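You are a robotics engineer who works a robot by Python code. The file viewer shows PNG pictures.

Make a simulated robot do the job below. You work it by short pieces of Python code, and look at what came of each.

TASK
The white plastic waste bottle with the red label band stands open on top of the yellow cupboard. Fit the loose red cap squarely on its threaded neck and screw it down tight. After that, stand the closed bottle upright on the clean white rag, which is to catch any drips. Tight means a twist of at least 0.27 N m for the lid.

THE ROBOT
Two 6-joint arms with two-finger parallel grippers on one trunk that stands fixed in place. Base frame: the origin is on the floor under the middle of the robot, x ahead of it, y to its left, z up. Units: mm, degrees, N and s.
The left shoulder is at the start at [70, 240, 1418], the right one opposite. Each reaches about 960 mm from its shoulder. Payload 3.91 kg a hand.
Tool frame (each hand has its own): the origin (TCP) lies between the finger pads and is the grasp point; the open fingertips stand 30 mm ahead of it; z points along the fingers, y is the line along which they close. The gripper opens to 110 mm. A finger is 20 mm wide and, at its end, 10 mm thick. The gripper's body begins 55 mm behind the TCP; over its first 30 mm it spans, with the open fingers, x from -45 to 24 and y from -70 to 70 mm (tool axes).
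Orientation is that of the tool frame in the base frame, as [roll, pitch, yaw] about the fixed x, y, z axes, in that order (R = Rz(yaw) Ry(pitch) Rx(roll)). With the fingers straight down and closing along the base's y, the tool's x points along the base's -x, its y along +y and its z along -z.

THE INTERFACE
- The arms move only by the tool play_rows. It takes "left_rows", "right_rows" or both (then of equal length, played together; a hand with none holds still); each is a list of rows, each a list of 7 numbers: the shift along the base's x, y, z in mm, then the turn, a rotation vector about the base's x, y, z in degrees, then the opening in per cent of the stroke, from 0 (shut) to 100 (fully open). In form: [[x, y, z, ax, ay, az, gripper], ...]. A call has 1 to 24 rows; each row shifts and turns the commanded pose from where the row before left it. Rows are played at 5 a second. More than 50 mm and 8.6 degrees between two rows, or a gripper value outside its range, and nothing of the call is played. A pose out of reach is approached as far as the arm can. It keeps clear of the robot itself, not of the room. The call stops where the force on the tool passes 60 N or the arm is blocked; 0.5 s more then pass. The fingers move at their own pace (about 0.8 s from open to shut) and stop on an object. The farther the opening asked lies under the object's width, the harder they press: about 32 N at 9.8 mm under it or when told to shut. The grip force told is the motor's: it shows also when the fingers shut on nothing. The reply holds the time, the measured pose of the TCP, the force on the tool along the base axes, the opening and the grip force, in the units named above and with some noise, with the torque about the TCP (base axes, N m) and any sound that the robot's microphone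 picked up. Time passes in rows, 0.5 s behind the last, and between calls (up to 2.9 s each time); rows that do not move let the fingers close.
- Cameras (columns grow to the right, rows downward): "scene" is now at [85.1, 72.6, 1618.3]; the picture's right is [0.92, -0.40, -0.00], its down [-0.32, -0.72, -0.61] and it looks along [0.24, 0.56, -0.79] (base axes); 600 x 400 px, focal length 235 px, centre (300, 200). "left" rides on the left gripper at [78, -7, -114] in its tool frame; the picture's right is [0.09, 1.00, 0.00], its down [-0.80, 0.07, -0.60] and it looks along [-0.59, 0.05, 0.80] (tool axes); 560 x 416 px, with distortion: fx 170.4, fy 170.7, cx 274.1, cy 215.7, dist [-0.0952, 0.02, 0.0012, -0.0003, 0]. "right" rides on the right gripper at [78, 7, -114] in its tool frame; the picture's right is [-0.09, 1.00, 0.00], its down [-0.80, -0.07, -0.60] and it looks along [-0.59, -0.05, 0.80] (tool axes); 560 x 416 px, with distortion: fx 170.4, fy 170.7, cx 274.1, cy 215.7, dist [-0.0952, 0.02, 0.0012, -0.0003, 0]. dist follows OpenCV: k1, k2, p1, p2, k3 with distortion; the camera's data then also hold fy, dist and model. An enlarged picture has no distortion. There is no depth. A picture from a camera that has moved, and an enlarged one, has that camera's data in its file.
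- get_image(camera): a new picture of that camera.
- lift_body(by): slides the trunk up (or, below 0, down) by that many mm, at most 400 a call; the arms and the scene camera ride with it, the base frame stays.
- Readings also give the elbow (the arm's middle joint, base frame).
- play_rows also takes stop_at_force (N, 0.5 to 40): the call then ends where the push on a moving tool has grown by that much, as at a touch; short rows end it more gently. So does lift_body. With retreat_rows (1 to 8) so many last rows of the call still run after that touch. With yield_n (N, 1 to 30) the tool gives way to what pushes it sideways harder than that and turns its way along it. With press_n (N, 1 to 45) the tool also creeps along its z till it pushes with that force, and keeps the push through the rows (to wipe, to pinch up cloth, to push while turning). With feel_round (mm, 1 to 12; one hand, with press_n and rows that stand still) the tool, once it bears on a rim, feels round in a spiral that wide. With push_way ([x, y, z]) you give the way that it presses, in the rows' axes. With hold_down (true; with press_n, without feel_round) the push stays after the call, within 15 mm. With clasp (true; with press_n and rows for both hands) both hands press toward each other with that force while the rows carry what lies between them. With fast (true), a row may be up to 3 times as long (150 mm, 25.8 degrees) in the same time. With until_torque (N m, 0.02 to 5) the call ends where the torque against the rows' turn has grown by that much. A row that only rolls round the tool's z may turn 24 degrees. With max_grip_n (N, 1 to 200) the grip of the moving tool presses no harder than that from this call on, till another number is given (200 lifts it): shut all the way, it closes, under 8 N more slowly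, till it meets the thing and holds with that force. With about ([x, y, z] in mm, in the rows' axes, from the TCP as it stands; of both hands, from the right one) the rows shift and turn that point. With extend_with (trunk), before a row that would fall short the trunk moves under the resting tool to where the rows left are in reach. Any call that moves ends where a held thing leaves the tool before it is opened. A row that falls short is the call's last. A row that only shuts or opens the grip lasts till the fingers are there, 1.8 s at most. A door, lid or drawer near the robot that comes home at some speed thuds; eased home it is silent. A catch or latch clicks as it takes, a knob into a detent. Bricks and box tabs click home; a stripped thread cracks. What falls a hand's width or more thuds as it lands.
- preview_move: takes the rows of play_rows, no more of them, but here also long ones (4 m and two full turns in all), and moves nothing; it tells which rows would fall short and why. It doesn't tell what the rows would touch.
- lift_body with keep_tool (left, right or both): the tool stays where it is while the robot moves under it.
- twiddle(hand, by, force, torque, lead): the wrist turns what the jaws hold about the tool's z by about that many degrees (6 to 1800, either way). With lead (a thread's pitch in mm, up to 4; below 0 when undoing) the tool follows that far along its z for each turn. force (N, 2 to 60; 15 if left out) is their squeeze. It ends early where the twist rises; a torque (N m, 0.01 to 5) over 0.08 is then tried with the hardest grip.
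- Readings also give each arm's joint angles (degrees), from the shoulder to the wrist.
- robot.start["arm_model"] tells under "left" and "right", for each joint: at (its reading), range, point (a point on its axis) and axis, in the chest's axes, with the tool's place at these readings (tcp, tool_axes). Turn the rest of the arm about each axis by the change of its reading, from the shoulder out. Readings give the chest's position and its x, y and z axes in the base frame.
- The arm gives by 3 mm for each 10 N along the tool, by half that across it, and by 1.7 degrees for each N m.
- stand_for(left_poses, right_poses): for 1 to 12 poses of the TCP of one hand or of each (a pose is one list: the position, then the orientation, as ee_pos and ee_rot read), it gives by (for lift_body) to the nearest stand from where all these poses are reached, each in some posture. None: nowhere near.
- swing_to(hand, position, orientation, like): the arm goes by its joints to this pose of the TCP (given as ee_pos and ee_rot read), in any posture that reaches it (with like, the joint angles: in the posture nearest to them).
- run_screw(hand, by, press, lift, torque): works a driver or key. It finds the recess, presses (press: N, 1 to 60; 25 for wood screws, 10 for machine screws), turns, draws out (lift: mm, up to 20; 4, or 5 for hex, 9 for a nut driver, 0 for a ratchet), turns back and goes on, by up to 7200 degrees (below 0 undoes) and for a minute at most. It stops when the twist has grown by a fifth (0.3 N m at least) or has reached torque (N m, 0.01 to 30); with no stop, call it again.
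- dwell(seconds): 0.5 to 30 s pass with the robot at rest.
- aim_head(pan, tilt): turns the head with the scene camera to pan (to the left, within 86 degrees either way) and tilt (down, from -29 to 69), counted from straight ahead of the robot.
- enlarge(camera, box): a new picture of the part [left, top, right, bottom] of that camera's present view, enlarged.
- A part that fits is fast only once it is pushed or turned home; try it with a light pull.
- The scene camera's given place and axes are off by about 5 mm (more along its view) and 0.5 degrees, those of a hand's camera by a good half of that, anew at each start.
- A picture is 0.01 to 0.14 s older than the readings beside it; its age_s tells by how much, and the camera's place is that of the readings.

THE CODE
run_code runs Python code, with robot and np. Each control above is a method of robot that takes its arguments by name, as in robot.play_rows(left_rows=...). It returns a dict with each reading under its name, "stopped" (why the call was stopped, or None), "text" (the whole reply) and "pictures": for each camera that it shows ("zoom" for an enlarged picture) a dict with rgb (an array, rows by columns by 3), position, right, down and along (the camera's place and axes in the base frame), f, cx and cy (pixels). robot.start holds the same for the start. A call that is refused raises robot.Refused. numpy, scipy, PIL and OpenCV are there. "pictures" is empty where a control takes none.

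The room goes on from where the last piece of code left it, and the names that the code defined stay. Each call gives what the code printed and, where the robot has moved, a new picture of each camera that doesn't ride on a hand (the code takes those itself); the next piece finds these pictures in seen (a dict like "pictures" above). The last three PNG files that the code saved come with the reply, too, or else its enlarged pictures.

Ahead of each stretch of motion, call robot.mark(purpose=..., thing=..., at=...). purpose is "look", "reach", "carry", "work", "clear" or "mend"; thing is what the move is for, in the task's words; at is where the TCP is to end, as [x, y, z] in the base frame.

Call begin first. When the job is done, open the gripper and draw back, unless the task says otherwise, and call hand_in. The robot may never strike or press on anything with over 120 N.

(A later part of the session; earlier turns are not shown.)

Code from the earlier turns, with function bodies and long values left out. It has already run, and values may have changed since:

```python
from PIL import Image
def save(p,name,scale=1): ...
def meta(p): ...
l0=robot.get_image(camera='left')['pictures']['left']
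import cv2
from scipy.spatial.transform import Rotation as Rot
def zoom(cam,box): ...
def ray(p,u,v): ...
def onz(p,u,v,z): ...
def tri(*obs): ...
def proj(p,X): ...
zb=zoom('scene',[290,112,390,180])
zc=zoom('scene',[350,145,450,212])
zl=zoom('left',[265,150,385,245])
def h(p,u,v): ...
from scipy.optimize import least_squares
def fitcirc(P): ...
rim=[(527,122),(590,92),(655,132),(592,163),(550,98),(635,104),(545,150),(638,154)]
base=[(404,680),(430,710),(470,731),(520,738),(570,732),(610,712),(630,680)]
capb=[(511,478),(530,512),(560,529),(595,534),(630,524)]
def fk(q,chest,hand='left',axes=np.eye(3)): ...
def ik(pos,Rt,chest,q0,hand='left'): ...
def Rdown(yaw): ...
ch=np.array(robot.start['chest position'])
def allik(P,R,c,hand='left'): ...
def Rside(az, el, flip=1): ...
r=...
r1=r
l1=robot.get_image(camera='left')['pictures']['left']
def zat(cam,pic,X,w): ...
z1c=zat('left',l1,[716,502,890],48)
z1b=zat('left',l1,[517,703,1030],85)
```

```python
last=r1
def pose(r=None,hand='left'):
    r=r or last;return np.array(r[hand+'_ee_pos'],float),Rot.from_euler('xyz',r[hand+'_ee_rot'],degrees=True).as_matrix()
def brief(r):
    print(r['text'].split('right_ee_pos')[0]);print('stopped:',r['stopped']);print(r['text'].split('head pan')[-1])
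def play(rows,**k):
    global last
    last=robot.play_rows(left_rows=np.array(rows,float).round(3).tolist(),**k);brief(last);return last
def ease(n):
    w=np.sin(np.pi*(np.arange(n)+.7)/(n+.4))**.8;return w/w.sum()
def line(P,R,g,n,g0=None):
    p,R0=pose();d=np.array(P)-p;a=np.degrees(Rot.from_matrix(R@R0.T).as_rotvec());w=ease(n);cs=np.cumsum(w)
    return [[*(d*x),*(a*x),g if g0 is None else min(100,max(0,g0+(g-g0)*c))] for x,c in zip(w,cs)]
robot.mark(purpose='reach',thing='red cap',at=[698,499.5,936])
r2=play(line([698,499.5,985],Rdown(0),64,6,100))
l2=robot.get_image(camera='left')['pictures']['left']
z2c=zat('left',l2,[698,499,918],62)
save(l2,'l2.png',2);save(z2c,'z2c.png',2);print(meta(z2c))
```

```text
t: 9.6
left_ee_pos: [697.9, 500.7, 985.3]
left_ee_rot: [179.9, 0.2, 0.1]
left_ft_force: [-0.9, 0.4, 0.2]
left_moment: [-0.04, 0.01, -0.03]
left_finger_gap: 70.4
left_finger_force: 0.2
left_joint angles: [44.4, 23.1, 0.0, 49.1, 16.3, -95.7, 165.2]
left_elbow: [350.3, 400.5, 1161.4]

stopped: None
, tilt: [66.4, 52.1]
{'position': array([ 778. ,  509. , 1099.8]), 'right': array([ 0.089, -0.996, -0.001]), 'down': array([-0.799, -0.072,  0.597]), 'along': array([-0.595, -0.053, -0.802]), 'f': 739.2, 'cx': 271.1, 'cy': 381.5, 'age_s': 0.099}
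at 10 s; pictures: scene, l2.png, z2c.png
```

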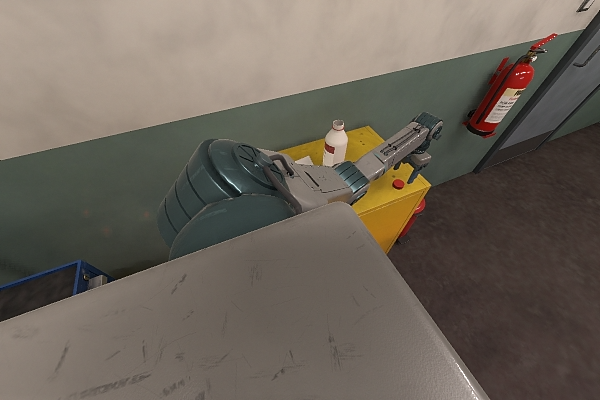

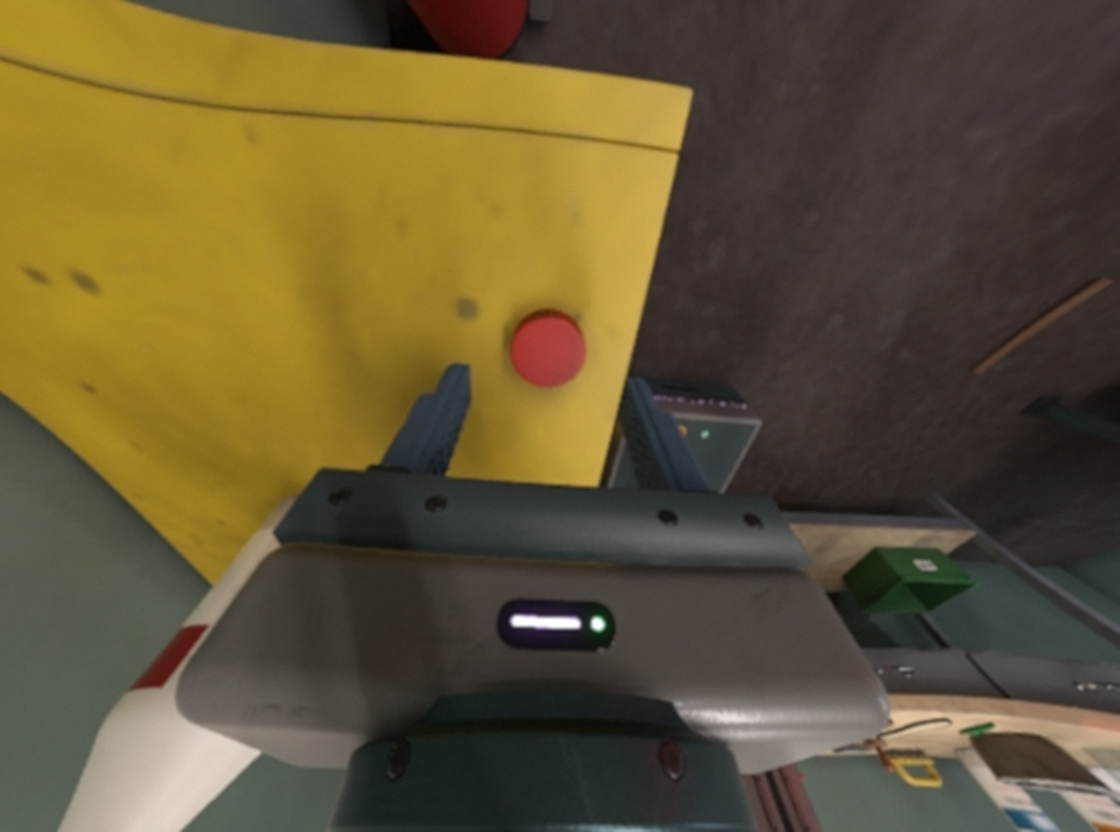

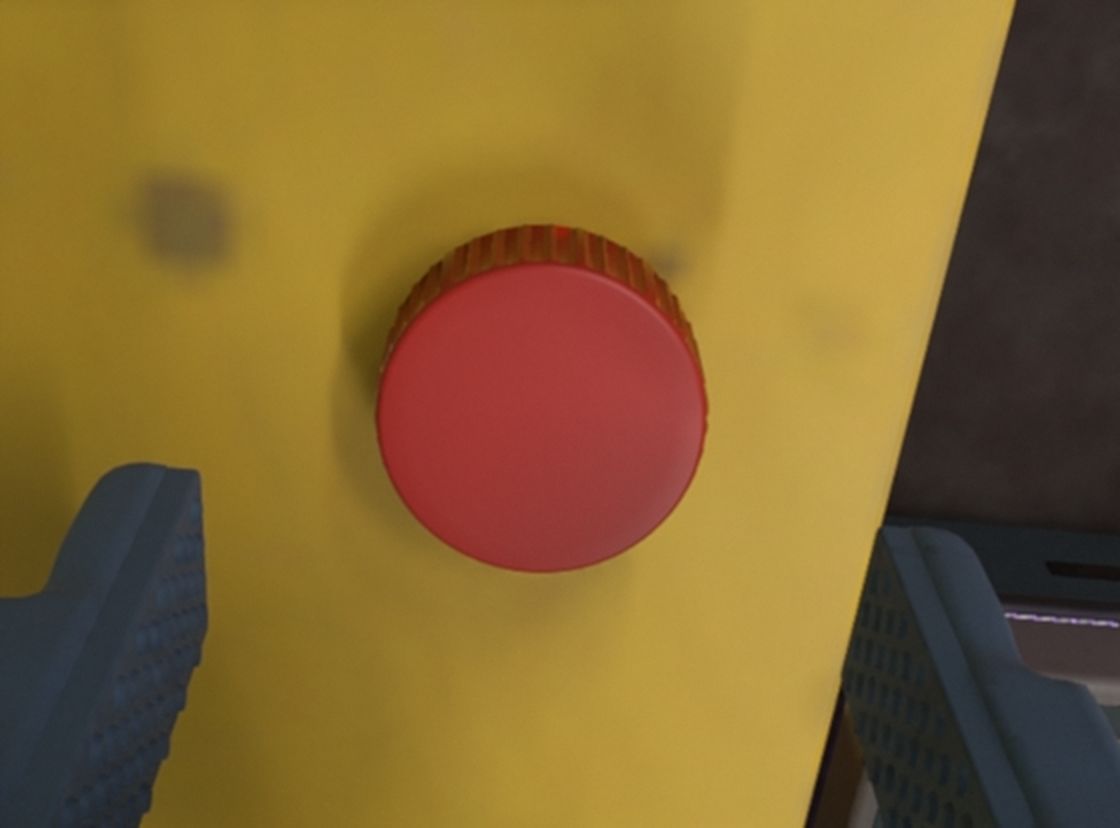

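```python
for i in range(3):
    g=robot.get_image(camera='left');print(g.get('left_ee_pos'),g.get('left_ee_rot'),g['pictures']['left']['position'],g['pictures']['left']['along'])
p,R=pose()
print('cam in tool',R.T@(l2['position']-p),R.T@l2['right'],R.T@l2['down'],R.T@l2['along'])
p_,R_=pose(r1);print(R_.T@(l1['position']-p_),R_.T@l1['along'])
p_,R_=pose(robot.start);print(R_.T@(l0['position']-p_),R_.T@l0['along'])
tips=np.array([[10,-35.2,30],[-10,-35.2,30],[10,35.2,30],[-10,35.2,30]])
print(proj(z2c,tips@R.T+p)*2+.5)
c2=[(380,412),(544,264),(705,420),(541,572),(430,308),(660,308),(425,522),(655,529)]
c1=[(444,588),(571,458),(696,590),(568,716)]
for z in (915,917,919,921):print(z,fitcirc([onz(*h(z2c,*q),z) for q in c2]),fitcirc([onz(*h(z1c,*q),z) for q in c1]),onz(*h(zl,222,589),z))
print('spot',tri(h(zl,299,604),h(z1c,291,431),h(z2c,186,220)))
for z in (901,903):print(onz(*h(z2c,545,225),z))
```

```text
None None [ 778.   509.  1099.8] [-0.595 -0.053 -0.802]
None None [ 778.   509.  1099.8] [-0.595 -0.053 -0.802]
None None [ 778.   509.  1099.8] [-0.595 -0.053 -0.802]
cam in tool [  79.714   -7.96  -114.793] [0.088 0.996 0.002] [-0.801  0.072 -0.594] [-0.592  0.051  0.804]
[  77.861   -6.713 -112.788] [-0.59   0.053  0.805]
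[  76.1   -7.1 -114.9] [-0.591  0.053  0.805]
[[231.128 459.274]
 [237.657 621.504]
 [886.39  512.738]
 [847.6   667.919]]
915 (array([696.55 , 501.698,  21.705]), np.float64(0.20480751590887536)) (array([696.589, 500.483,  21.494]), np.float64(0.11146295939688855)) [700.578 498.795 915.   ]
917 (array([697.432, 501.777,  21.47 ]), np.float64(0.2025909844499516)) (array([697.199, 500.539,  21.359]), np.float64(0.1107632544909336)) [699.099 498.469 917.   ]
919 (array([698.313, 501.856,  21.235]), np.float64(0.2003744530258622)) (array([697.81 , 500.594,  21.224]), np.float64(0.11006354966450616)) [697.62  498.143 919.   ]
921 (array([699.195, 501.935,  21.   ]), np.float64(0.19815792155178613)) (array([698.42 , 500.649,  21.089]), np.float64(0.10936384472805472)) [696.141 497.817 921.   ]
spot (array([716. , 548.6, 903.7]), [1.7, 0.3, 1.4])
[718.769 503.485 901.   ]
[719.365 503.54  903.   ]
at 10 s; pictures: none, as the robot has not moved
```

```python
w=ease(4)
r3=play([[1.0*x,-0.6*x,-49.5*x,0,0,0,g] for x,g in zip(w,(62,58,55,54))])
l3=robot.get_image(camera='left')['pictures']['left']
z3c=zoom('left',[212,150,336,242])
save(z3c,'z3c.png',2);print(meta(z3c))
s3=zoom('scene',[350,145,450,212]);save(s3,'s3.png',2)
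```

```text
t: 10.8
left_ee_pos: [698.0, 498.0, 935.9]
left_ee_rot: [-180.0, 0.2, 0.1]
left_ft_force: [0.3, 0.9, 0.4]
left_moment: [0.0, -0.02, -0.02]
left_finger_gap: 60.5
left_finger_force: 0.0
left_joint angles: [44.6, 21.8, 0.0, 41.4, 15.2, -88.1, 163.9]
left_elbow: [348.8, 393.4, 1159.0]

stopped: None
, tilt: [66.4, 52.1]
{'position': array([ 778.2,  505.4, 1049.8]), 'right': array([ 0.089, -0.996, -0.002]), 'down': array([-0.798, -0.072,  0.598]), 'along': array([-0.596, -0.051, -0.802]), 'f': 748.4, 'cx': 280.3, 'cy': 296.6, 'age_s': 0.103}
at 11 s; pictures: scene, z3c.png, s3.png
```

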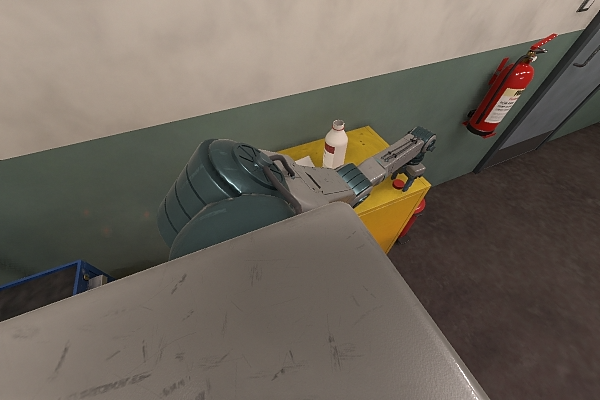

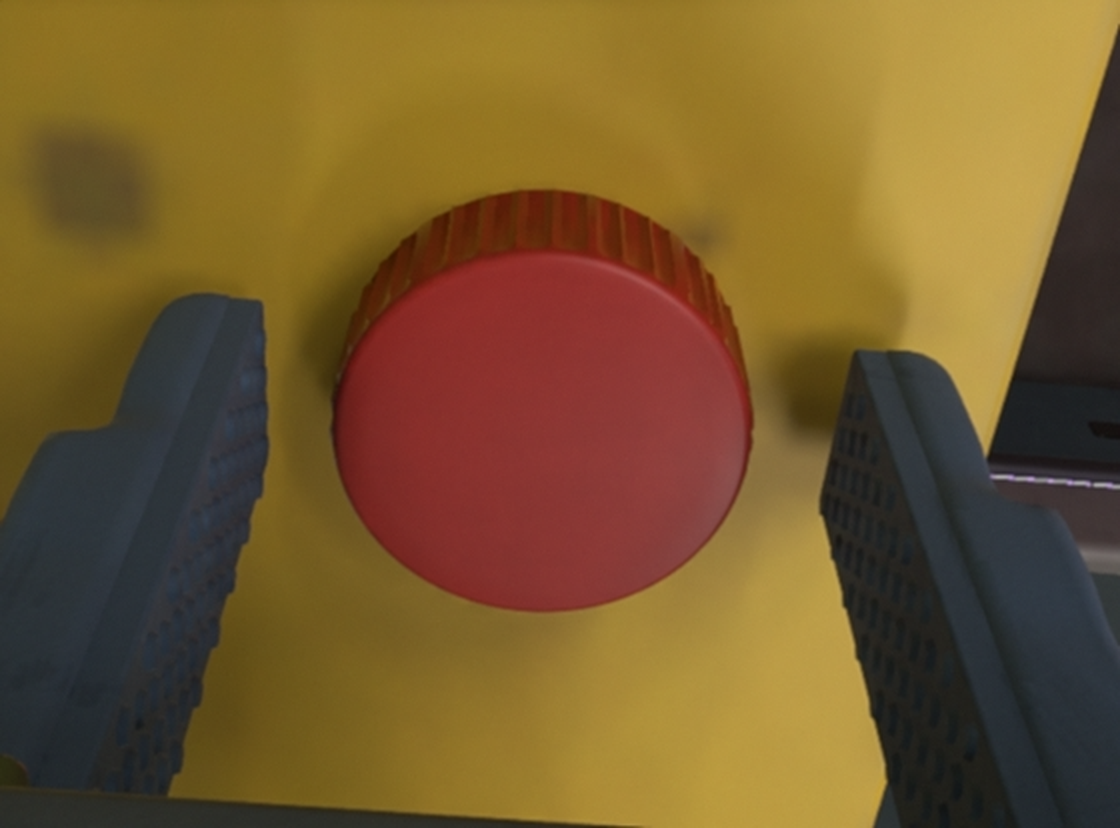

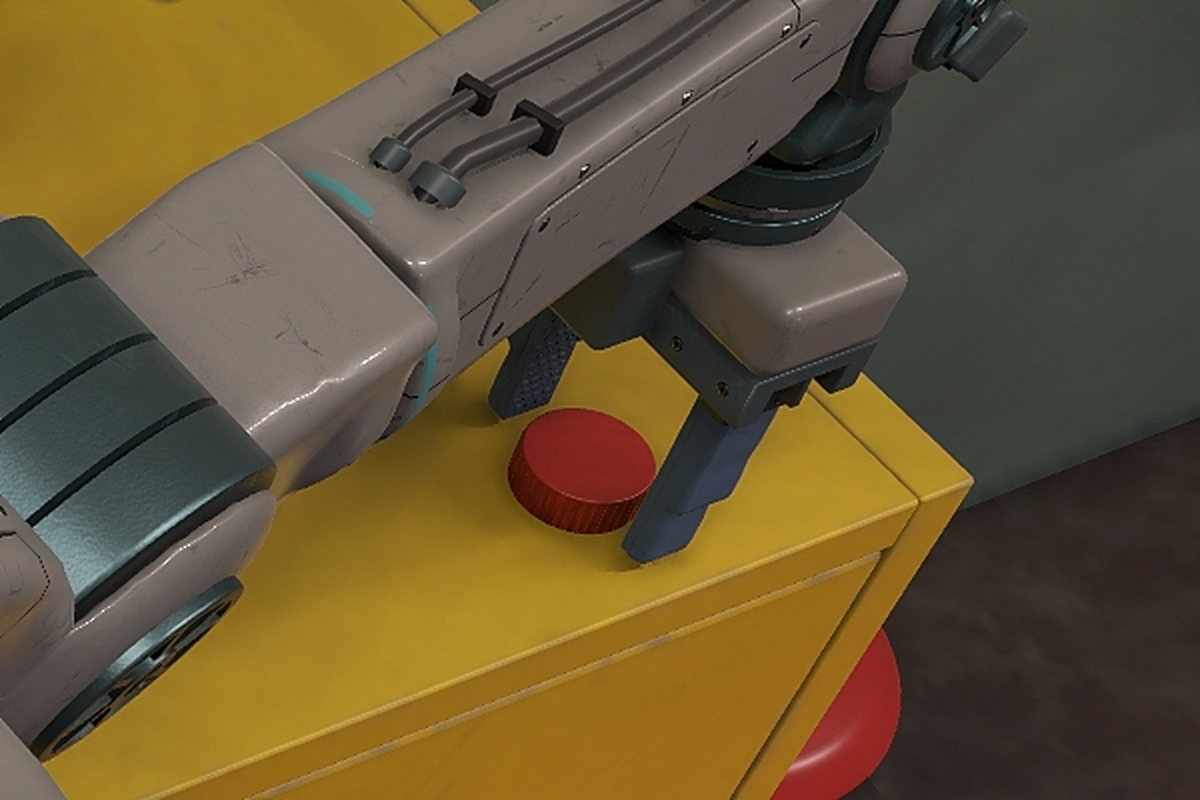

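```python
f3=[(263,301),(268,455),(856,351),(820,503)]
for z in (906,908,910):
    P=np.array([onz(*h(z3c,*q),z) for q in f3]);print(z,P.round(1).tolist(),P.mean(0))
c3=[(336,425),(546,250),(749,430),(541,611),(400,302),(690,305),(400,562),(690,557)]
for z in (917,919,921):print(z,fitcirc([onz(*h(z3c,*q),z) for q in c3]))
print(tri(h(zl,299,604),h(z1c,291,431),h(z2c,186,220),h(z3c,91,183)))
for z in (902,904):print(onz(*h(z3c,545,190),z))
# scene view
for z in (906,908):print([onz(*h(s3,*q),z).round(1) for q in((503,420),(546,402),(622,547))])
print(onz(*h(s3,589,455),919))
```

```text
906 [[706.6, 530.7, 906.0], [687.7, 530.7, 906.0], [706.5, 467.7, 906.0], [687.0, 467.8, 906.0]] [696.948 499.198 906.   ]
908 [[707.6, 530.3, 908.0], [689.0, 530.3, 908.0], [707.5, 468.2, 908.0], [688.3, 468.3, 908.0]] [698.078 499.284 908.   ]
910 [[708.6, 530.0, 910.0], [690.3, 530.0, 910.0], [708.5, 468.7, 910.0], [689.5, 468.8, 910.0]] [699.208 499.37  910.   ]
917 (array([698.304, 500.5  ,  21.326]), np.float64(0.19378023964781832))
919 (array([699.507, 500.574,  21.004]), np.float64(0.1908618622691094))
921 (array([700.711, 500.648,  20.683]), np.float64(0.18794348488721013))
(array([716.2, 548.6, 903.2]), [1.5, 0.6, 1.5, 0.7])
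[719.699 502.168 902.   ]
[720.491 502.211 904.   ]
[array([693.1, 522.2, 906. ]), array([711.9, 523.1, 906. ]), array([693.8, 459.6, 906. ])]
[array([691.4, 520.9, 908. ]), array([710.1, 521.8, 908. ]), array([692.1, 458.6, 908. ])]
[698.45  489.441 919.   ]
at 11 s; pictures: none, as the robot has not moved
```

```python
# views: name -> (camera, reading)
views={'S0':('s',robot.start),'L0':('l',robot.start),'L1':('l',r1),'L2':('l',r2),'L3':('l',r3),'S3':('s',r3)}
obs=[]
def ob(v,n,p,u,w,s=2.): obs.append((v,n,*h(p,u,w),s/2))
for a in [('S0','cap',zc,592,455),('L0','cap',zl,222,589),('L1','cap',z1c,570,590),('S3','cap',s3,589,455),
 ('S0','Ta',zc,528,376),('L0','Ta',zl,299,604),('L1','Ta',z1c,291,431),('L2','Ta',z2c,186,220,3),('L3','Ta',z3c,91,183,4),
 ('S0','Tb',zc,114,453),('L0','Tb',zl,400,378),('L1','Tb',z1b,1061,84),
 ('S0','Tc',zb,610,736),('L0','Tc',zl,559,312),('L1','Tc',z1b,897,158),
 ('S0','Td',zb,328,483),('L0','Td',zl,898,280),('L1','Td',z1b,529,189),
 ('S0','Te',zb,858,260),('L1','Te',l1,168,226,1),('S0','Tf',zb,880,381),('L1','Tf',l1,260,272,1),('L2','Tf',l2,85,282,1),
 ('S0','Tg',zb,849,347),('L1','Tg',l1,237,270,1),('L2','Tg',l2,36,275,1),
 ('S0','Th',zc,921,501,3),('L0','Th',zl,114,701),('L1','Th',l1,623,191,1),('L2','Th',l2,681,152,1),('S3','Th',s3,919,501,3),
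 ('S0','lab1',zb,544,414),('L0','lab1',zl,709,387),('S0','lab2',zb,534,493),('L0','lab2',zl,684,351),('S0','lab3',zb,510,661),('L0','lab3',zl,632,275),
 ('S0','rag',zb,237,513),('L0','rag',zl,932,203)]: ob(*a)
for v,p_,cc in(('L2',z2c,c2),('L3',z3c,c3)):
    c=fitcirc([onz(*h(p_,*q),919) for q in cc])[0];obs.append((v,'cap',p_,*proj(p_,[c[0],c[1],919])[0],1.))
for n,q in zip(((1,-1),(-1,-1),(1,1),(-1,1)),f3): ob('L3',n,z3c,*q,4)
for n,q in zip(((1,-1),(-1,-1),(1,1),(-1,1)),[(200,470),(208,630),(880,527),(842,680)]): ob('L2',n,z2c,*q,4)
for n,q in zip(((-1,-1),(1,-1),(-1,1)),((503,420),(546,402),(622,547))): ob('S3',n,s3,*q,2)
def corr(p,e):
    A=np.c_[p['right'],p['down'],p['along']];q=dict(p);q['position']=p['position']+A@e[:3]
    B=A@Rot.from_rotvec(np.radians(e[3:])).as_matrix();q['right'],q['down'],q['along']=B.T;return q
def BA():
    names=sorted({o[1] for o in obs if isinstance(o[1],str)});vs=list(views)
    X0=np.array([tri(*[(o[2],o[3],o[4]) for o in obs if o[1]==n])[0] for n in names])
    rs=sorted({v[1:] for v in vs})
    def un(x):
        m={'l':x[:6],'s':x[6:12]};k=16;ev=dict(zip(vs,x[k:k+6*len(vs)].reshape(-1,6)));k+=6*len(vs)
        et=dict(zip(rs,x[k:k+3*len(rs)].reshape(-1,3)));k+=3*len(rs)
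        return m,x[12],x[13:16],ev,et,dict(zip(names,x[k:].reshape(-1,3)))
    def f(x):
        m,T,fg,ev,et,X=un(x);out=[m['l']/[2,2,3.5,.3,.3,.3],m['s']/[4,4,7,.5,.5,.5],fg/[1,.7,.7]]
        out+=[e/[.8,.8,.8,.1,.1,.1] for e in ev.values()]+[e/.8 for e in et.values()]
        out+=[[(X[n][2]-T)/.3] for n in names if n[0]=='T']
        for v,n,p,u,w,s in obs:
            if isinstance(n,str):P=X[n]
            else:
                r=views[v][1];t,R=pose(r);P=t+et[v[1:]]+R@[n[0]*(10+fg[0]),n[1]*(r['left_finger_gap']/2+fg[1]),30+fg[2]]
            out.append((proj(corr(p,m[views[v][0]]+ev[v]),P)[0]-[u,w])/s)
        return np.concatenate(out)
    x0=np.r_[np.zeros(12),900,np.zeros(3+6*len(vs)+3*len(rs)),X0.ravel()]
    r=least_squares(f,x0);print('chi2',2*r.cost,len(r.fun)-len(x0));return un(r.x)
m,T,fg,ev,et,X=BA();print(m,T,fg,et);print(X)
zbC=corr(zb,m['s']+ev['S0']);zcC=corr(zc,m['s']+ev['S0']);zlC=corr(zl,m['l']+ev['L0'])
for z in(1115,1120,1125): print(z,fitcirc([onz(*h(zbC,*q),z) for q in rim]),[onz(*h(zlC,*q),z).round(1)[:2] for q in((836,517),(865,511),(888,522),(896,543),(881,572))])
print('base',fitcirc([onz(*h(zbC,*q),T+3) for q in base]))
print('capbottom',fitcirc([onz(*h(zcC,*q),T) for q in capb]))
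```

```text
chi2 23.094869797393372 72
{'l': array([ 1.198, -1.254,  2.181,  0.044,  0.028, -0.164]), 's': array([-2.693,  0.742,  5.993,  0.355, -0.15 ,  0.103])} 899.0092027090113 [-0.49   0.701 -0.221] {'0': array([-0.,  0., -0.]), '1': array([-0., -0., -0.]), '2': array([ 0.213, -0.117, -0.095]), '3': array([0.17 , 0.476, 0.383])}
{'Ta': array([715.337, 548.268, 899.045]), 'Tb': array([563.411, 575.901, 899.035]), 'Tc': array([518.545, 648.005, 899.016]), 'Td': array([486.544, 811.933, 898.979]), 'Te': array([752.923, 849.606, 899.002]), 'Tf': array([716.958, 777.955, 899.037]), 'Tg': array([717.721, 801.34 , 899.002]), 'Th': array([800.79 , 446.975, 898.958]), 'cap': array([697.883, 499.657, 914.869]), 'lab1': array([ 479.06 ,  660.339, 1048.306]), 'lab2': array([ 480.142,  661.404, 1014.812]), 'lab3': array([479.649, 661.103, 939.831]), 'rag': array([447.081, 812.191, 897.827])}
1115 (array([512.036, 705.933,  19.277]), np.float64(0.4289328624672315)) [array([495. , 691.5]), array([491.4, 701.2]), array([495.4, 711.8]), array([504.5, 718.8]), array([518.2, 718.8])]
1120 (array([507.737, 699.614,  19.083]), np.float64(0.4246268046688044)) [array([492. , 688.1]), array([488.4, 697.7]), array([492.4, 708.2]), array([501.3, 715.2]), array([514.8, 715.1])]
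1125 (array([503.439, 693.295,  18.89 ]), np.float64(0.4203207468676382)) [array([488.9, 684.8]), array([485.4, 694.3]), array([489.3, 704.6]), array([498.1, 711.5]), array([511.5, 711.4])]
base (array([505.272, 696.652,  43.403]), np.float64(0.48838143652558585))
capbottom (array([698.325, 499.626,  21.615]), np.float64(0.2799668298253195))
at 11 s; pictures: none, as the robot has not moved
```

```python
robot.mark(purpose='reach',thing='red cap',at=[698,499,931])
r4=play([[0,.4,-3,0,0,0,50],[0,.3,-2,0,0,0,46],[0,0,0,0,0,0,0]])
l4=robot.get_image(camera='left')['pictures']['left']
z4c=zoom('left',[212,150,336,242]);save(z4c,'z4c.png',2)
s4=zoom('scene',[350,145,450,212]);save(s4,'s4.png',2)
def bez(C,n):
    from math import comb
    C=np.array(C,float);k=len(C)-1;t=np.linspace(0,1,400)[:,None]
    B=sum(comb(k,i)*t**i*(1-t)**(k-i)*C[i] for i in range(k+1));s=np.r_[0,np.cumsum(np.linalg.norm(np.diff(B,axis=0),axis=1))]
    u=np.r_[0,np.cumsum(ease(n))]*s[-1];return np.stack([np.interp(u,s,B[:,j]) for j in range(C.shape[1])],1)
path=bez([[698,499,931],[698,499,1110],[610,590,1185],[505,695.6,1175]],16)
rows=[[*d,0,0,0,0] for d in np.diff(path,axis=0).round(2).tolist()]
q=np.array(r4['left_joint angles'])
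for P in path: q,e=ik(P,Rdown(0),np.array(r4['chest position']),q);print(P.round(0),q.round(0),round(e,1))
print(robot.preview_move(left_rows=rows)['text'])
```

```text
t: 12.4
left_ee_pos: [701.5, 497.8, 930.1]
left_ee_rot: [-179.6, 0.1, 0.1]
left_ft_force: [-0.7, 0.3, 0.0]
left_moment: [0.04, 0.01, 0.01]
left_finger_gap: 42.4
left_finger_force: 31.9
left_joint angles: [45.1, 21.5, 0.0, 39.7, 14.5, -86.8, 163.7]
left_elbow: [354.6, 389.8, 1164.1]

stopped: None
, tilt: [66.4, 52.1]
[698. 499. 931.] [ 45.  22.   0.  39.  15. -86. 163.] 0.0
[698. 499. 939.] [ 45.  22.   0.  40.  15. -87. 164.] 0.0
[698. 500. 954.] [ 44.  22.   0.  43.  16. -90. 164.] 0.0
[696. 501. 975.] [ 44.  23.   0.  47.  16. -94. 165.] 0.0
[ 693.  504. 1002.] [ 44.  24.   0.  51.  17. -98. 165.] 0.0
[ 687.  511. 1031.] [  44.   25.    0.   56.   19. -102.  166.] 0.0
[ 677.  521. 1063.] [  44.   28.    0.   60.   20. -106.  166.] 0.0
[ 663.  535. 1093.] [  43.   30.    0.   64.   23. -110.  166.] 0.0
[ 644.  554. 1120.] [  43.   34.    0.   68.   27. -114.  167.] 0.0
[ 623.  576. 1142.] [  41.   38.    0.   71.   31. -115.  167.] 3.7
[ 599.  600. 1157.] [  39.   43.    0.   73.   37. -115.  168.] 8.2
[ 576.  623. 1167.] [  36.   48.    0.   75.   42. -115.  168.] 6.8
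[ 555.  645. 1173.] [  34.   52.    0.   76.   46. -115.  168.] 1.8
[ 536.  664. 1175.] [  32.   55.    0.   76.   50. -114.  168.] 0.0
[ 521.  679. 1176.] [  29.   59.    0.   76.   53. -112.  168.] 0.0
[ 510.  690. 1175.] [  27.   61.    0.   76.   56. -110.  167.] 0.0
[ 505.  696. 1175.] [  26.   62.    0.   76.   57. -109.  167.] 0.0
left hand would fall short: row 9, 10 (row 9: joint 5 at its end (1 is at the shoulder); short by 9.0 mm and 0.0 degrees; another posture of the arm reaches the last pose; with extend_with the robot looks for a place from which the rows are in reach)
at 12 s; pictures: scene, z4c.png, s4.png
```

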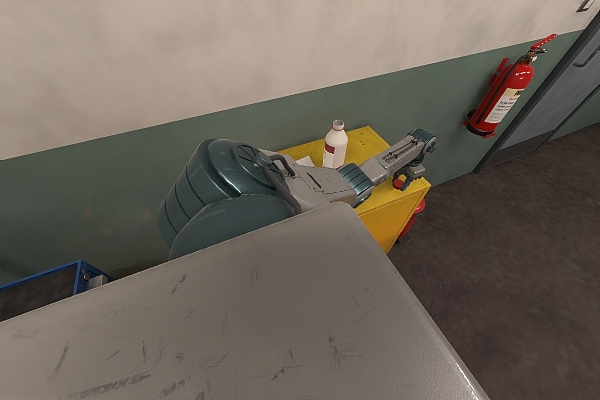

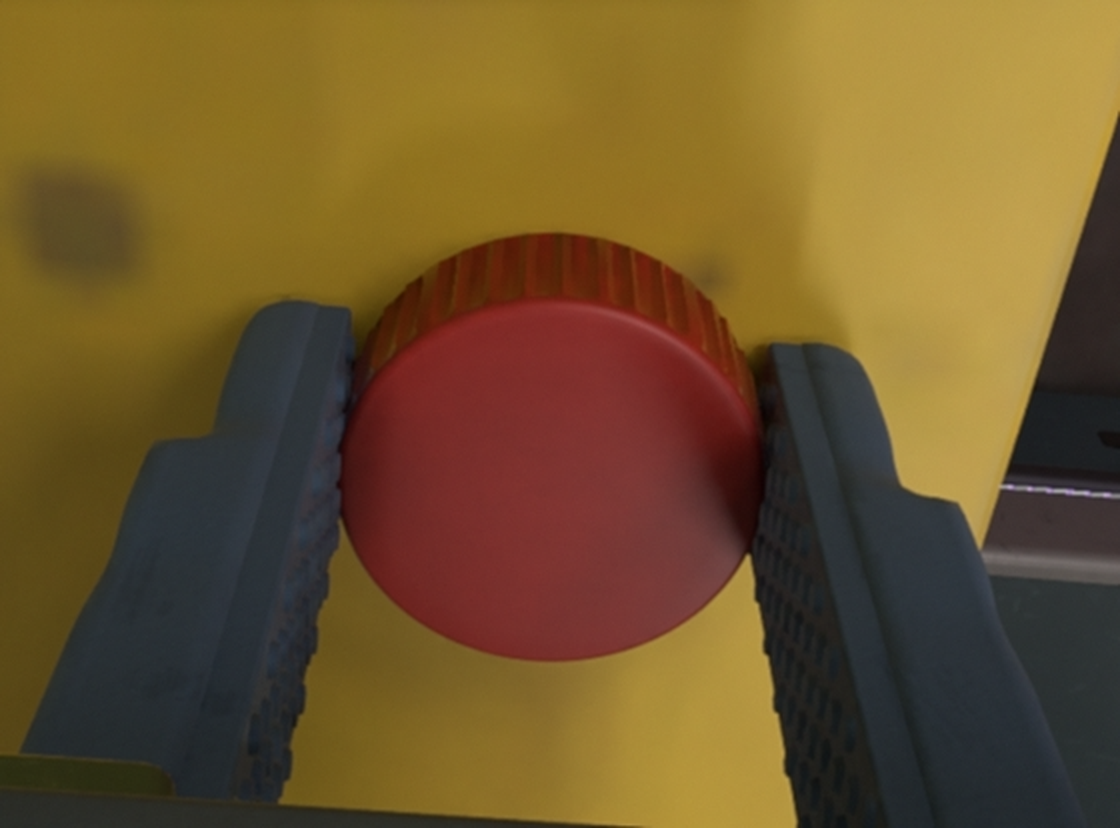

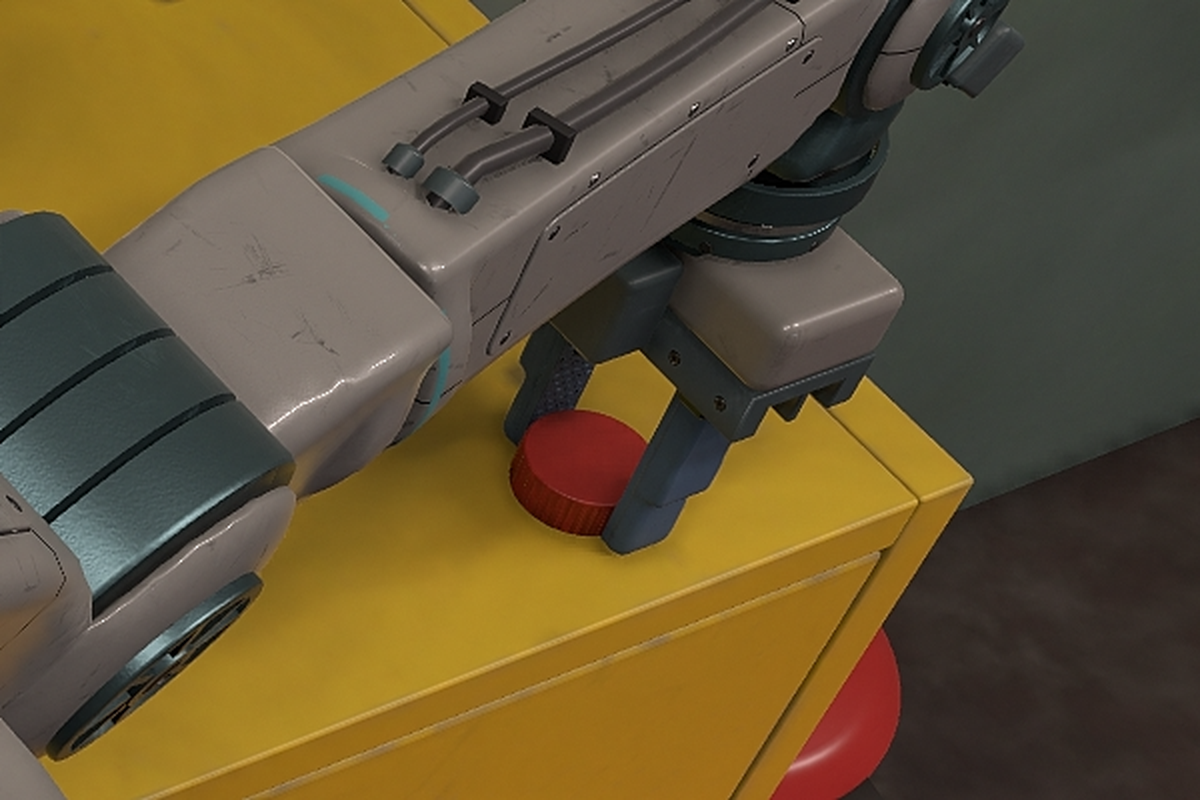

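```python
path=bez([[699,499,930.5],[699,499,1090],[635,690,1180],[505.5,695.6,1174]],15)
rows=[[*d,0,0,0,0] for d in np.diff(path,axis=0).round(2).tolist()]
q=np.array(r4['left_joint angles']);worst=0
for P in path:
    q,e=ik(P,Rdown(0),np.array(r4['chest position']),q);worst=min(worst,q[5]);print(P.round(0),q.round(0),round(e,1))
t=robot.preview_move(left_rows=rows)['text'];print(t,worst,np.linalg.norm(np.diff(path,axis=0),axis=1).max())
if 'would fall short' not in t:
    robot.mark(purpose='carry',thing='red cap',at=[505.5,695.6,1145])
    r5=play(rows+[[0]*7])
    l5=robot.get_image(camera='left')['pictures']['left']
    z5c=zoom('left',[212,135,336,227]);save(z5c,'z5c.png',2)
    s5=zoom('scene',[290,85,390,152]);save(s5,'s5.png',2)
```

```text
[699. 499. 930.] [ 45.  22.   0.  38.  15. -86. 163.] 0.0
[699. 499. 939.] [ 45.  22.   0.  40.  15. -87. 163.] 0.0
[698. 501. 956.] [ 45.  22.   0.  43.  16. -90. 164.] 0.0
[697. 505. 979.] [ 45.  23.   0.  47.  16. -94. 164.] 0.0
[ 693.  514. 1007.] [ 45.  25.   0.  50.  17. -98. 164.] 0.0
[ 687.  529. 1037.] [  45.   27.    0.   53.   19. -101.  164.] 0.0
[ 677.  549. 1066.] [  45.   30.    0.   56.   21. -105.  164.] 0.0
[ 664.  574. 1094.] [  46.   33.    0.   58.   23. -108.  163.] 0.0
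[ 647.  600. 1119.] [  46.   36.    0.   60.   26. -110.  162.] 0.0
[ 627.  627. 1139.] [  45.   40.    0.   62.   29. -112.  161.] 0.0
[ 604.  651. 1155.] [  44.   44.    0.   64.   33. -113.  160.] 0.0
[ 578.  671. 1165.] [  41.   49.    0.   66.   38. -113.  161.] 0.0
[ 553.  685. 1171.] [  37.   53.    0.   69.   44. -113.  162.] 0.0
[ 530.  692. 1174.] [  32.   57.    0.   72.   50. -112.  164.] 0.0
[ 514.  695. 1174.] [  28.   60.    0.   75.   55. -110.  166.] 0.0
[ 506.  696. 1174.] [  26.   62.    0.   76.   57. -109.  167.] 0.0
every row is in reach -113.32544159001573 39.89367682299841
t: 15.9
left_ee_pos: [505.1, 695.1, 1173.7]
left_ee_rot: [-179.5, 0.1, 0.1]
left_ft_force: [0.5, 0.5, -0.5]
left_moment: [0.0, -0.01, 0.05]
left_finger_gap: 42.4
left_finger_force: 32.2
left_joint angles: [25.5, 62.8, 0.0, 77.5, 57.7, -109.2, 168.1]
left_elbow: [168.3, 606.6, 1261.4]

stopped: None
, tilt: [66.4, 52.1]
at 16 s; pictures: scene, z5c.png, s5.png
```

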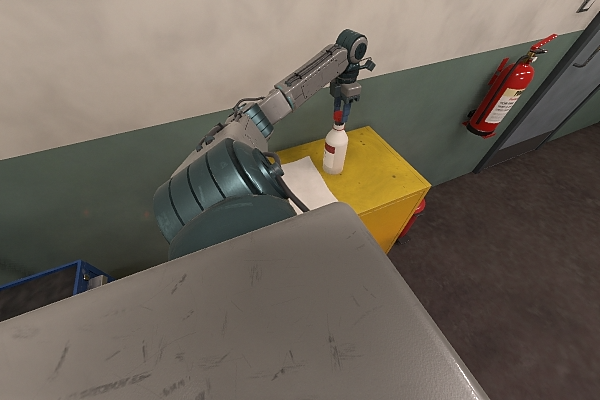

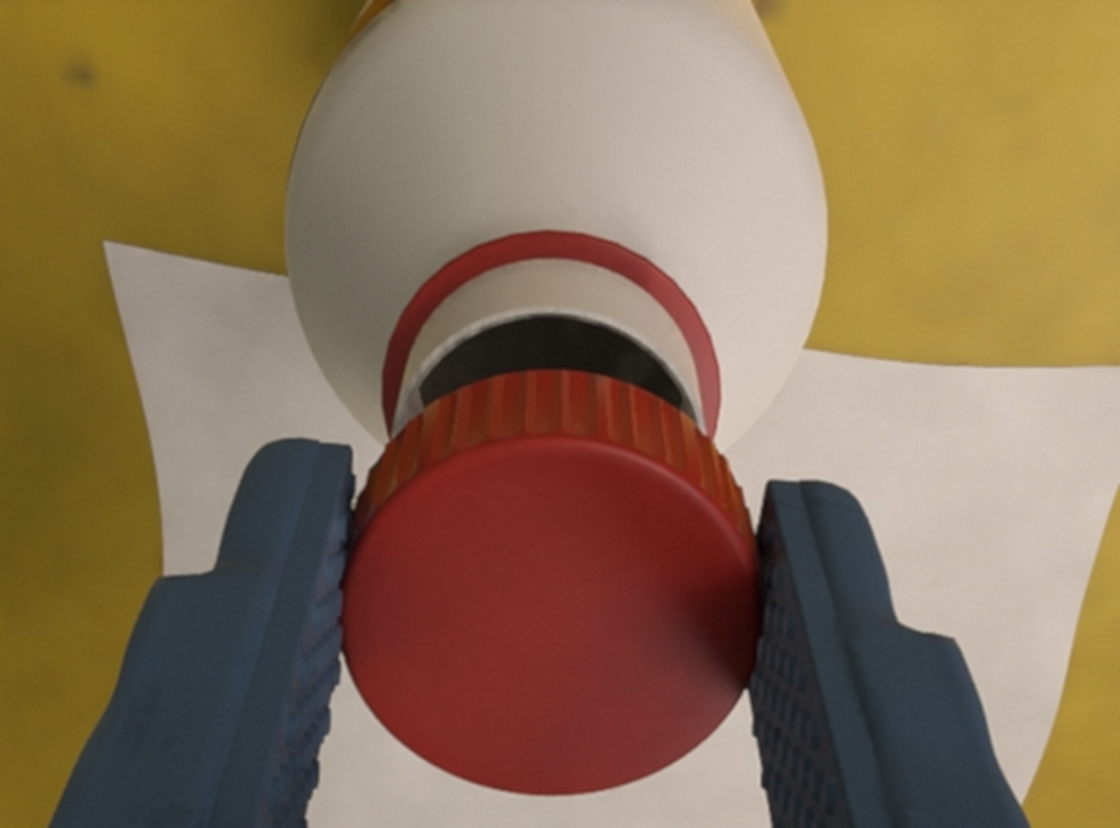

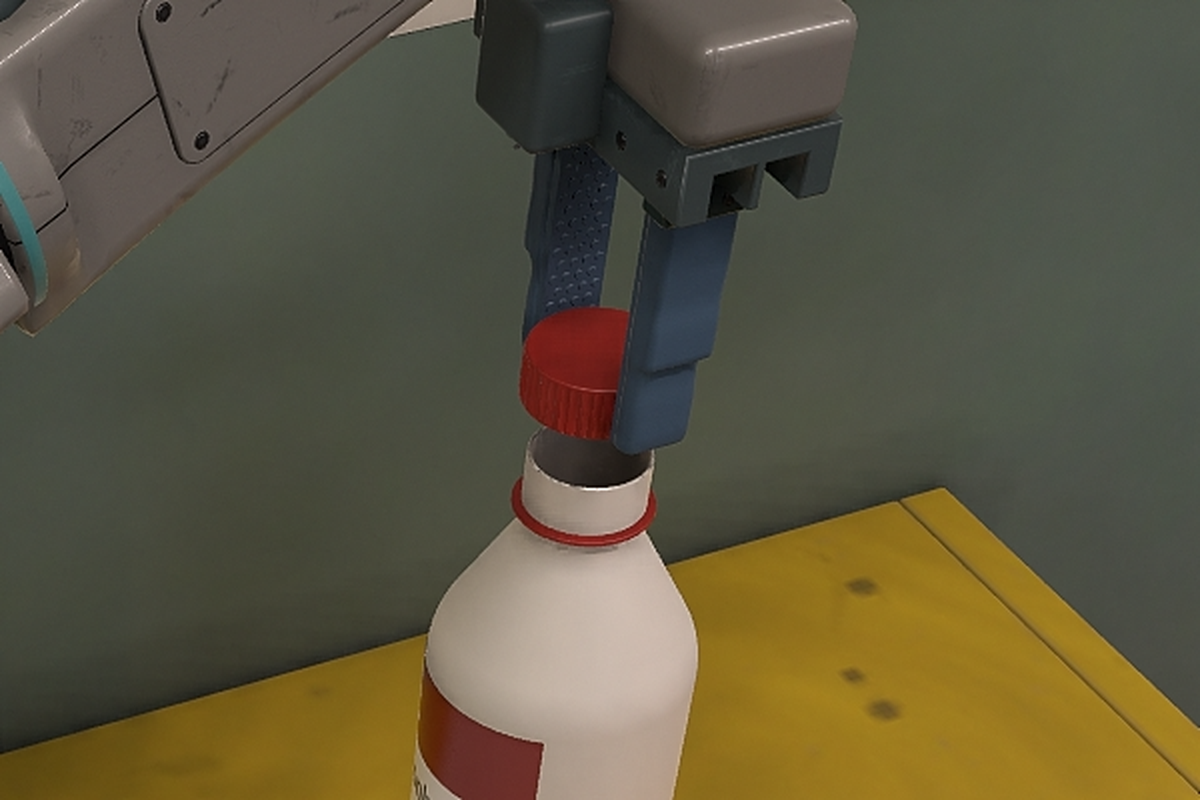

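```python
zL=corr(z5c,m['l']);zS=corr(s5,m['s'])
def fit3(sets,x0):
    def f(x): return np.concatenate([[np.linalg.norm(onz(*h(p,*q),x[2])[:2]-x[:2])-x[3] for q in pts] for p,pts in sets])
    r=least_squares(f,x0);return r.x,np.abs(r.fun).max()
capT=fit3([(zL,[(343,610),(556,435),(761,612),(551,795),(400,493),(700,484),(400,736),(700,741)]),(zS,[(524,350),(545,319),(590,307),(625,313),(545,378),(580,390),(612,391)])],[505,696,1158,21.3])
rimT=fit3([(zL,[(398,425),(420,372),(470,328),(553,308),(630,324),(680,367),(704,420)]),(zS,[(526,450),(535,472),(560,485),(590,490),(625,485),(648,470),(655,455),(535,432)])],[505,696,1123,19])
capB=fit3([(zL,[(372,470),(423,408),(490,377),(555,369),(620,379),(680,408),(727,460)]),(zS,[(520,395),(535,421),(560,434),(590,439),(608,438)])],[505,696,1142,21.5])
ring=fit3([(zL,[(383,390),(398,322),(450,261),(550,230),(650,260),(703,322),(720,390)]),(zS,[(511,500),(525,526),(555,541),(585,545),(620,541),(648,526),(657,507)])],[505,696,1105,22])
print(capT,capB,rimT,ring,sep='\n')
def overlay(p,circs,name,crop=None,s=4):
    im=cv2.resize(np.asarray(p['rgb']).astype(np.uint8),None,fx=s,fy=s,interpolation=cv2.INTER_CUBIC)
    for c in circs:
        a=np.linspace(0,2*np.pi,48,endpoint=False)
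        for u,v in proj(p,np.c_[c[0]+c[3]*np.cos(a),c[1]+c[3]*np.sin(a),c[2]+0*a]): cv2.circle(im,(int((u+.5)*s),int((v+.5)*s)),2,(0,255,0),-1)
    if crop: im=im[crop[1]*s:crop[3]*s,crop[0]*s:crop[2]*s]
    Image.fromarray(im).save(name)
cs=[c[0] for c in(capT,capB,rimT,ring)]
overlay(zS,cs,'oS.png',(230,140,370,290),6);overlay(zL,cs,'oL.png',(130,100,430,410),3)
t,R=pose();Pf=np.array([onz(*h(zL,*q),t[2]-30) for q in((350,446),(769,481))]);print(Pf,Pf.mean(0)-[9.5,0,0], zL['position'])
```

```text
(array([ 503.393,  695.091, 1157.572,   21.591]), np.float64(1.047912472793005))
(array([ 503.189,  694.866, 1142.95 ,   22.182]), np.float64(0.8112736273357477))
(array([ 504.791,  695.497, 1123.021,   19.111]), np.float64(0.7329046940202844))
(array([ 505.1  ,  695.7  , 1105.706,   21.913]), np.float64(0.4051678189215444))
[[ 515.306  716.865 1143.7  ]
 [ 515.54   673.078 1143.7  ]] [ 505.923  694.971 1143.7  ] [ 585.114  700.101 1284.291]
at 16 s; pictures: oS.png, oL.png
```

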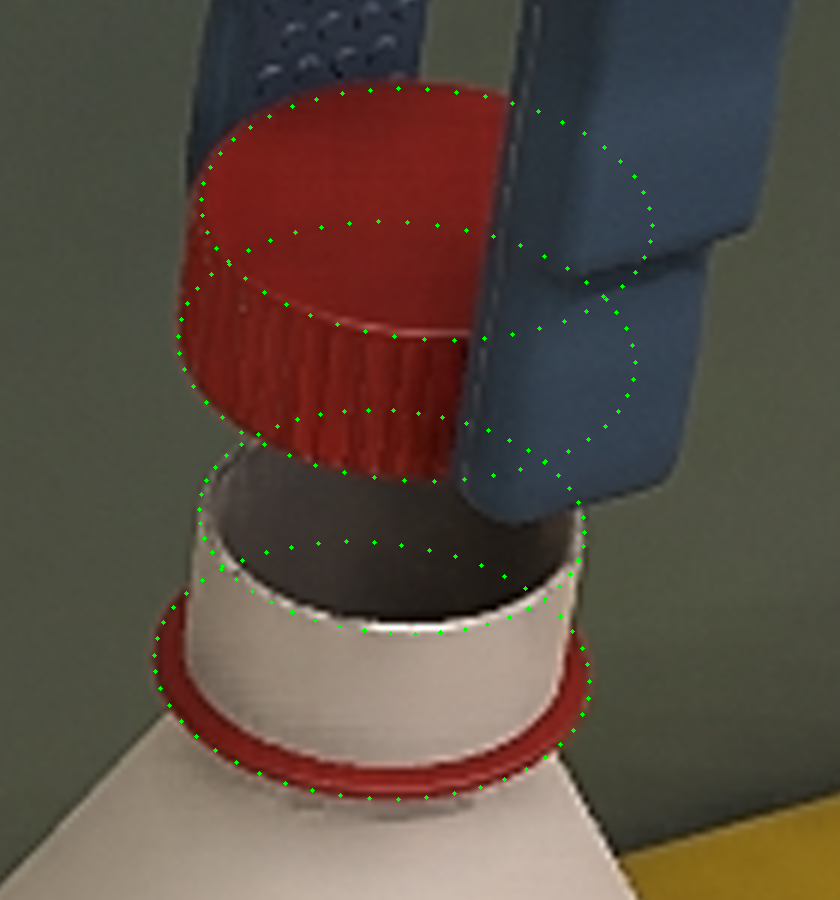

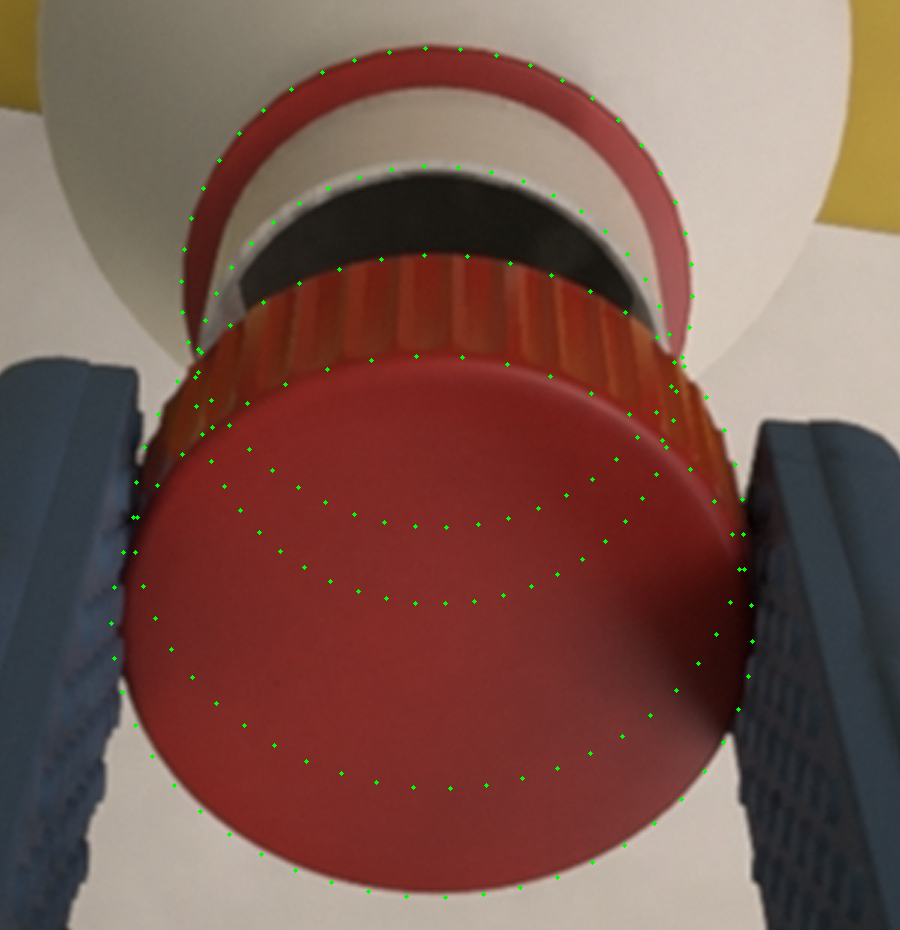

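```python
S=dict(capT=([(343,610),(556,435),(761,612),(551,795),(400,493),(700,484),(400,736),(700,741)],[(524,350),(545,319),(590,307),(625,313),(545,379),(580,391),(612,392)]),
rim=([(398,425),(420,372),(470,328),(553,308),(630,324),(680,367),(704,420)],[(526,450),(535,472),(560,485),(590,490),(625,485),(648,470),(655,455),(535,432)]),
capB=([(372,470),(423,408),(490,377),(555,369),(620,379),(680,408),(727,460)],[(520,395),(535,421),(560,434),(590,439),(608,438)]),
ring=([(383,390),(398,322),(450,261),(550,230),(650,260),(703,322),(720,390)],[(511,500),(525,526),(555,541),(585,545),(620,541),(648,526),(657,507)]))
def f(x):
    zs=corr(zS,np.r_[x[12:15],0,0,0]);C=dict(capT=(x[0],x[1],x[4],x[8]),capB=(x[0],x[1],x[5],x[9]),rim=(x[2],x[3],x[6],x[10]),ring=(x[2],x[3],x[7],x[11]))
    o=[np.linalg.norm(onz(*h(p,*q),C[k][2])[:2]-C[k][:2])-C[k][3] for k in S for p,pts in zip((zL,zs),S[k]) for q in pts]
    return np.r_[np.array(o)/.2,x[12:15]/2]
r=least_squares(f,[503,695,505,695,1158,1142,1123,1105,21,21.5,19,22,0,0,0]);print(r.x,np.abs(r.fun).max()*.2)
off=r.x[2:4]-r.x[:2];print('shift',off)
for z in (1143,1144,1145,1146):
    Pf=np.array([onz(*h(zL,*q),z) for q in((350,446),(769,481))]);print(z,Pf.mean(0)-[9.5,0,0])
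```

```text
[ 502.022  694.582  504.163  695.362 1154.613 1139.842 1119.586 1102.706   21.826   22.097   18.961   22.071   -0.327    2.495    2.185] 0.724380715908012
shift [2.141 0.78 ]
1143 [ 505.576  694.946 1143.   ]
1144 [ 506.071  694.982 1144.   ]
1145 [ 506.567  695.019 1145.   ]
1146 [ 507.063  695.055 1146.   ]
at 16 s; pictures: none, as the robot has not moved
```

```python
robot.mark(purpose='carry',thing='red cap',at=[507,696,1142])
rows=[[1.0,.4,-5,0,0,0,0],[.9,.3,-5,0,0,0,0],[0,0,-4,0,0,0,0],[0,0,-3,0,0,0,0]]+[[0,0,-2,0,0,0,0]]*11
r6=play(rows,stop_at_force=5)
z6c=zoom('left',[212,135,336,227]);save(z6c,'z6c.png',2)
s6=zoom('scene',[285,108,390,178]);save(s6,'s6.png',2)
```

```text
t: 18.9
left_ee_pos: [506.4, 696.3, 1144.9]
left_ee_rot: [-179.6, 0.2, 0.1]
left_ft_force: [-0.3, -0.2, 2.9]
left_moment: [-0.01, 0.06, 0.02]
left_finger_gap: 42.4
left_finger_force: 32.0
left_joint angles: [24.0, 61.1, 0.0, 75.9, 56.1, -106.6, 167.0]
left_elbow: [169.9, 596.9, 1244.7]

stopped: stopped in row 13 (left hand): the force on the tool changed by as much as was asked; the commanded pose now lies on the row's line, as far along as the tool got
, tilt: [66.4, 52.1]
stopped in row 13 (left hand): the force on the tool changed by as much as was asked; the commanded pose now lies on the row's line, as far along as the tool got
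at 19 s; pictures: scene, z6c.png, s6.png
```

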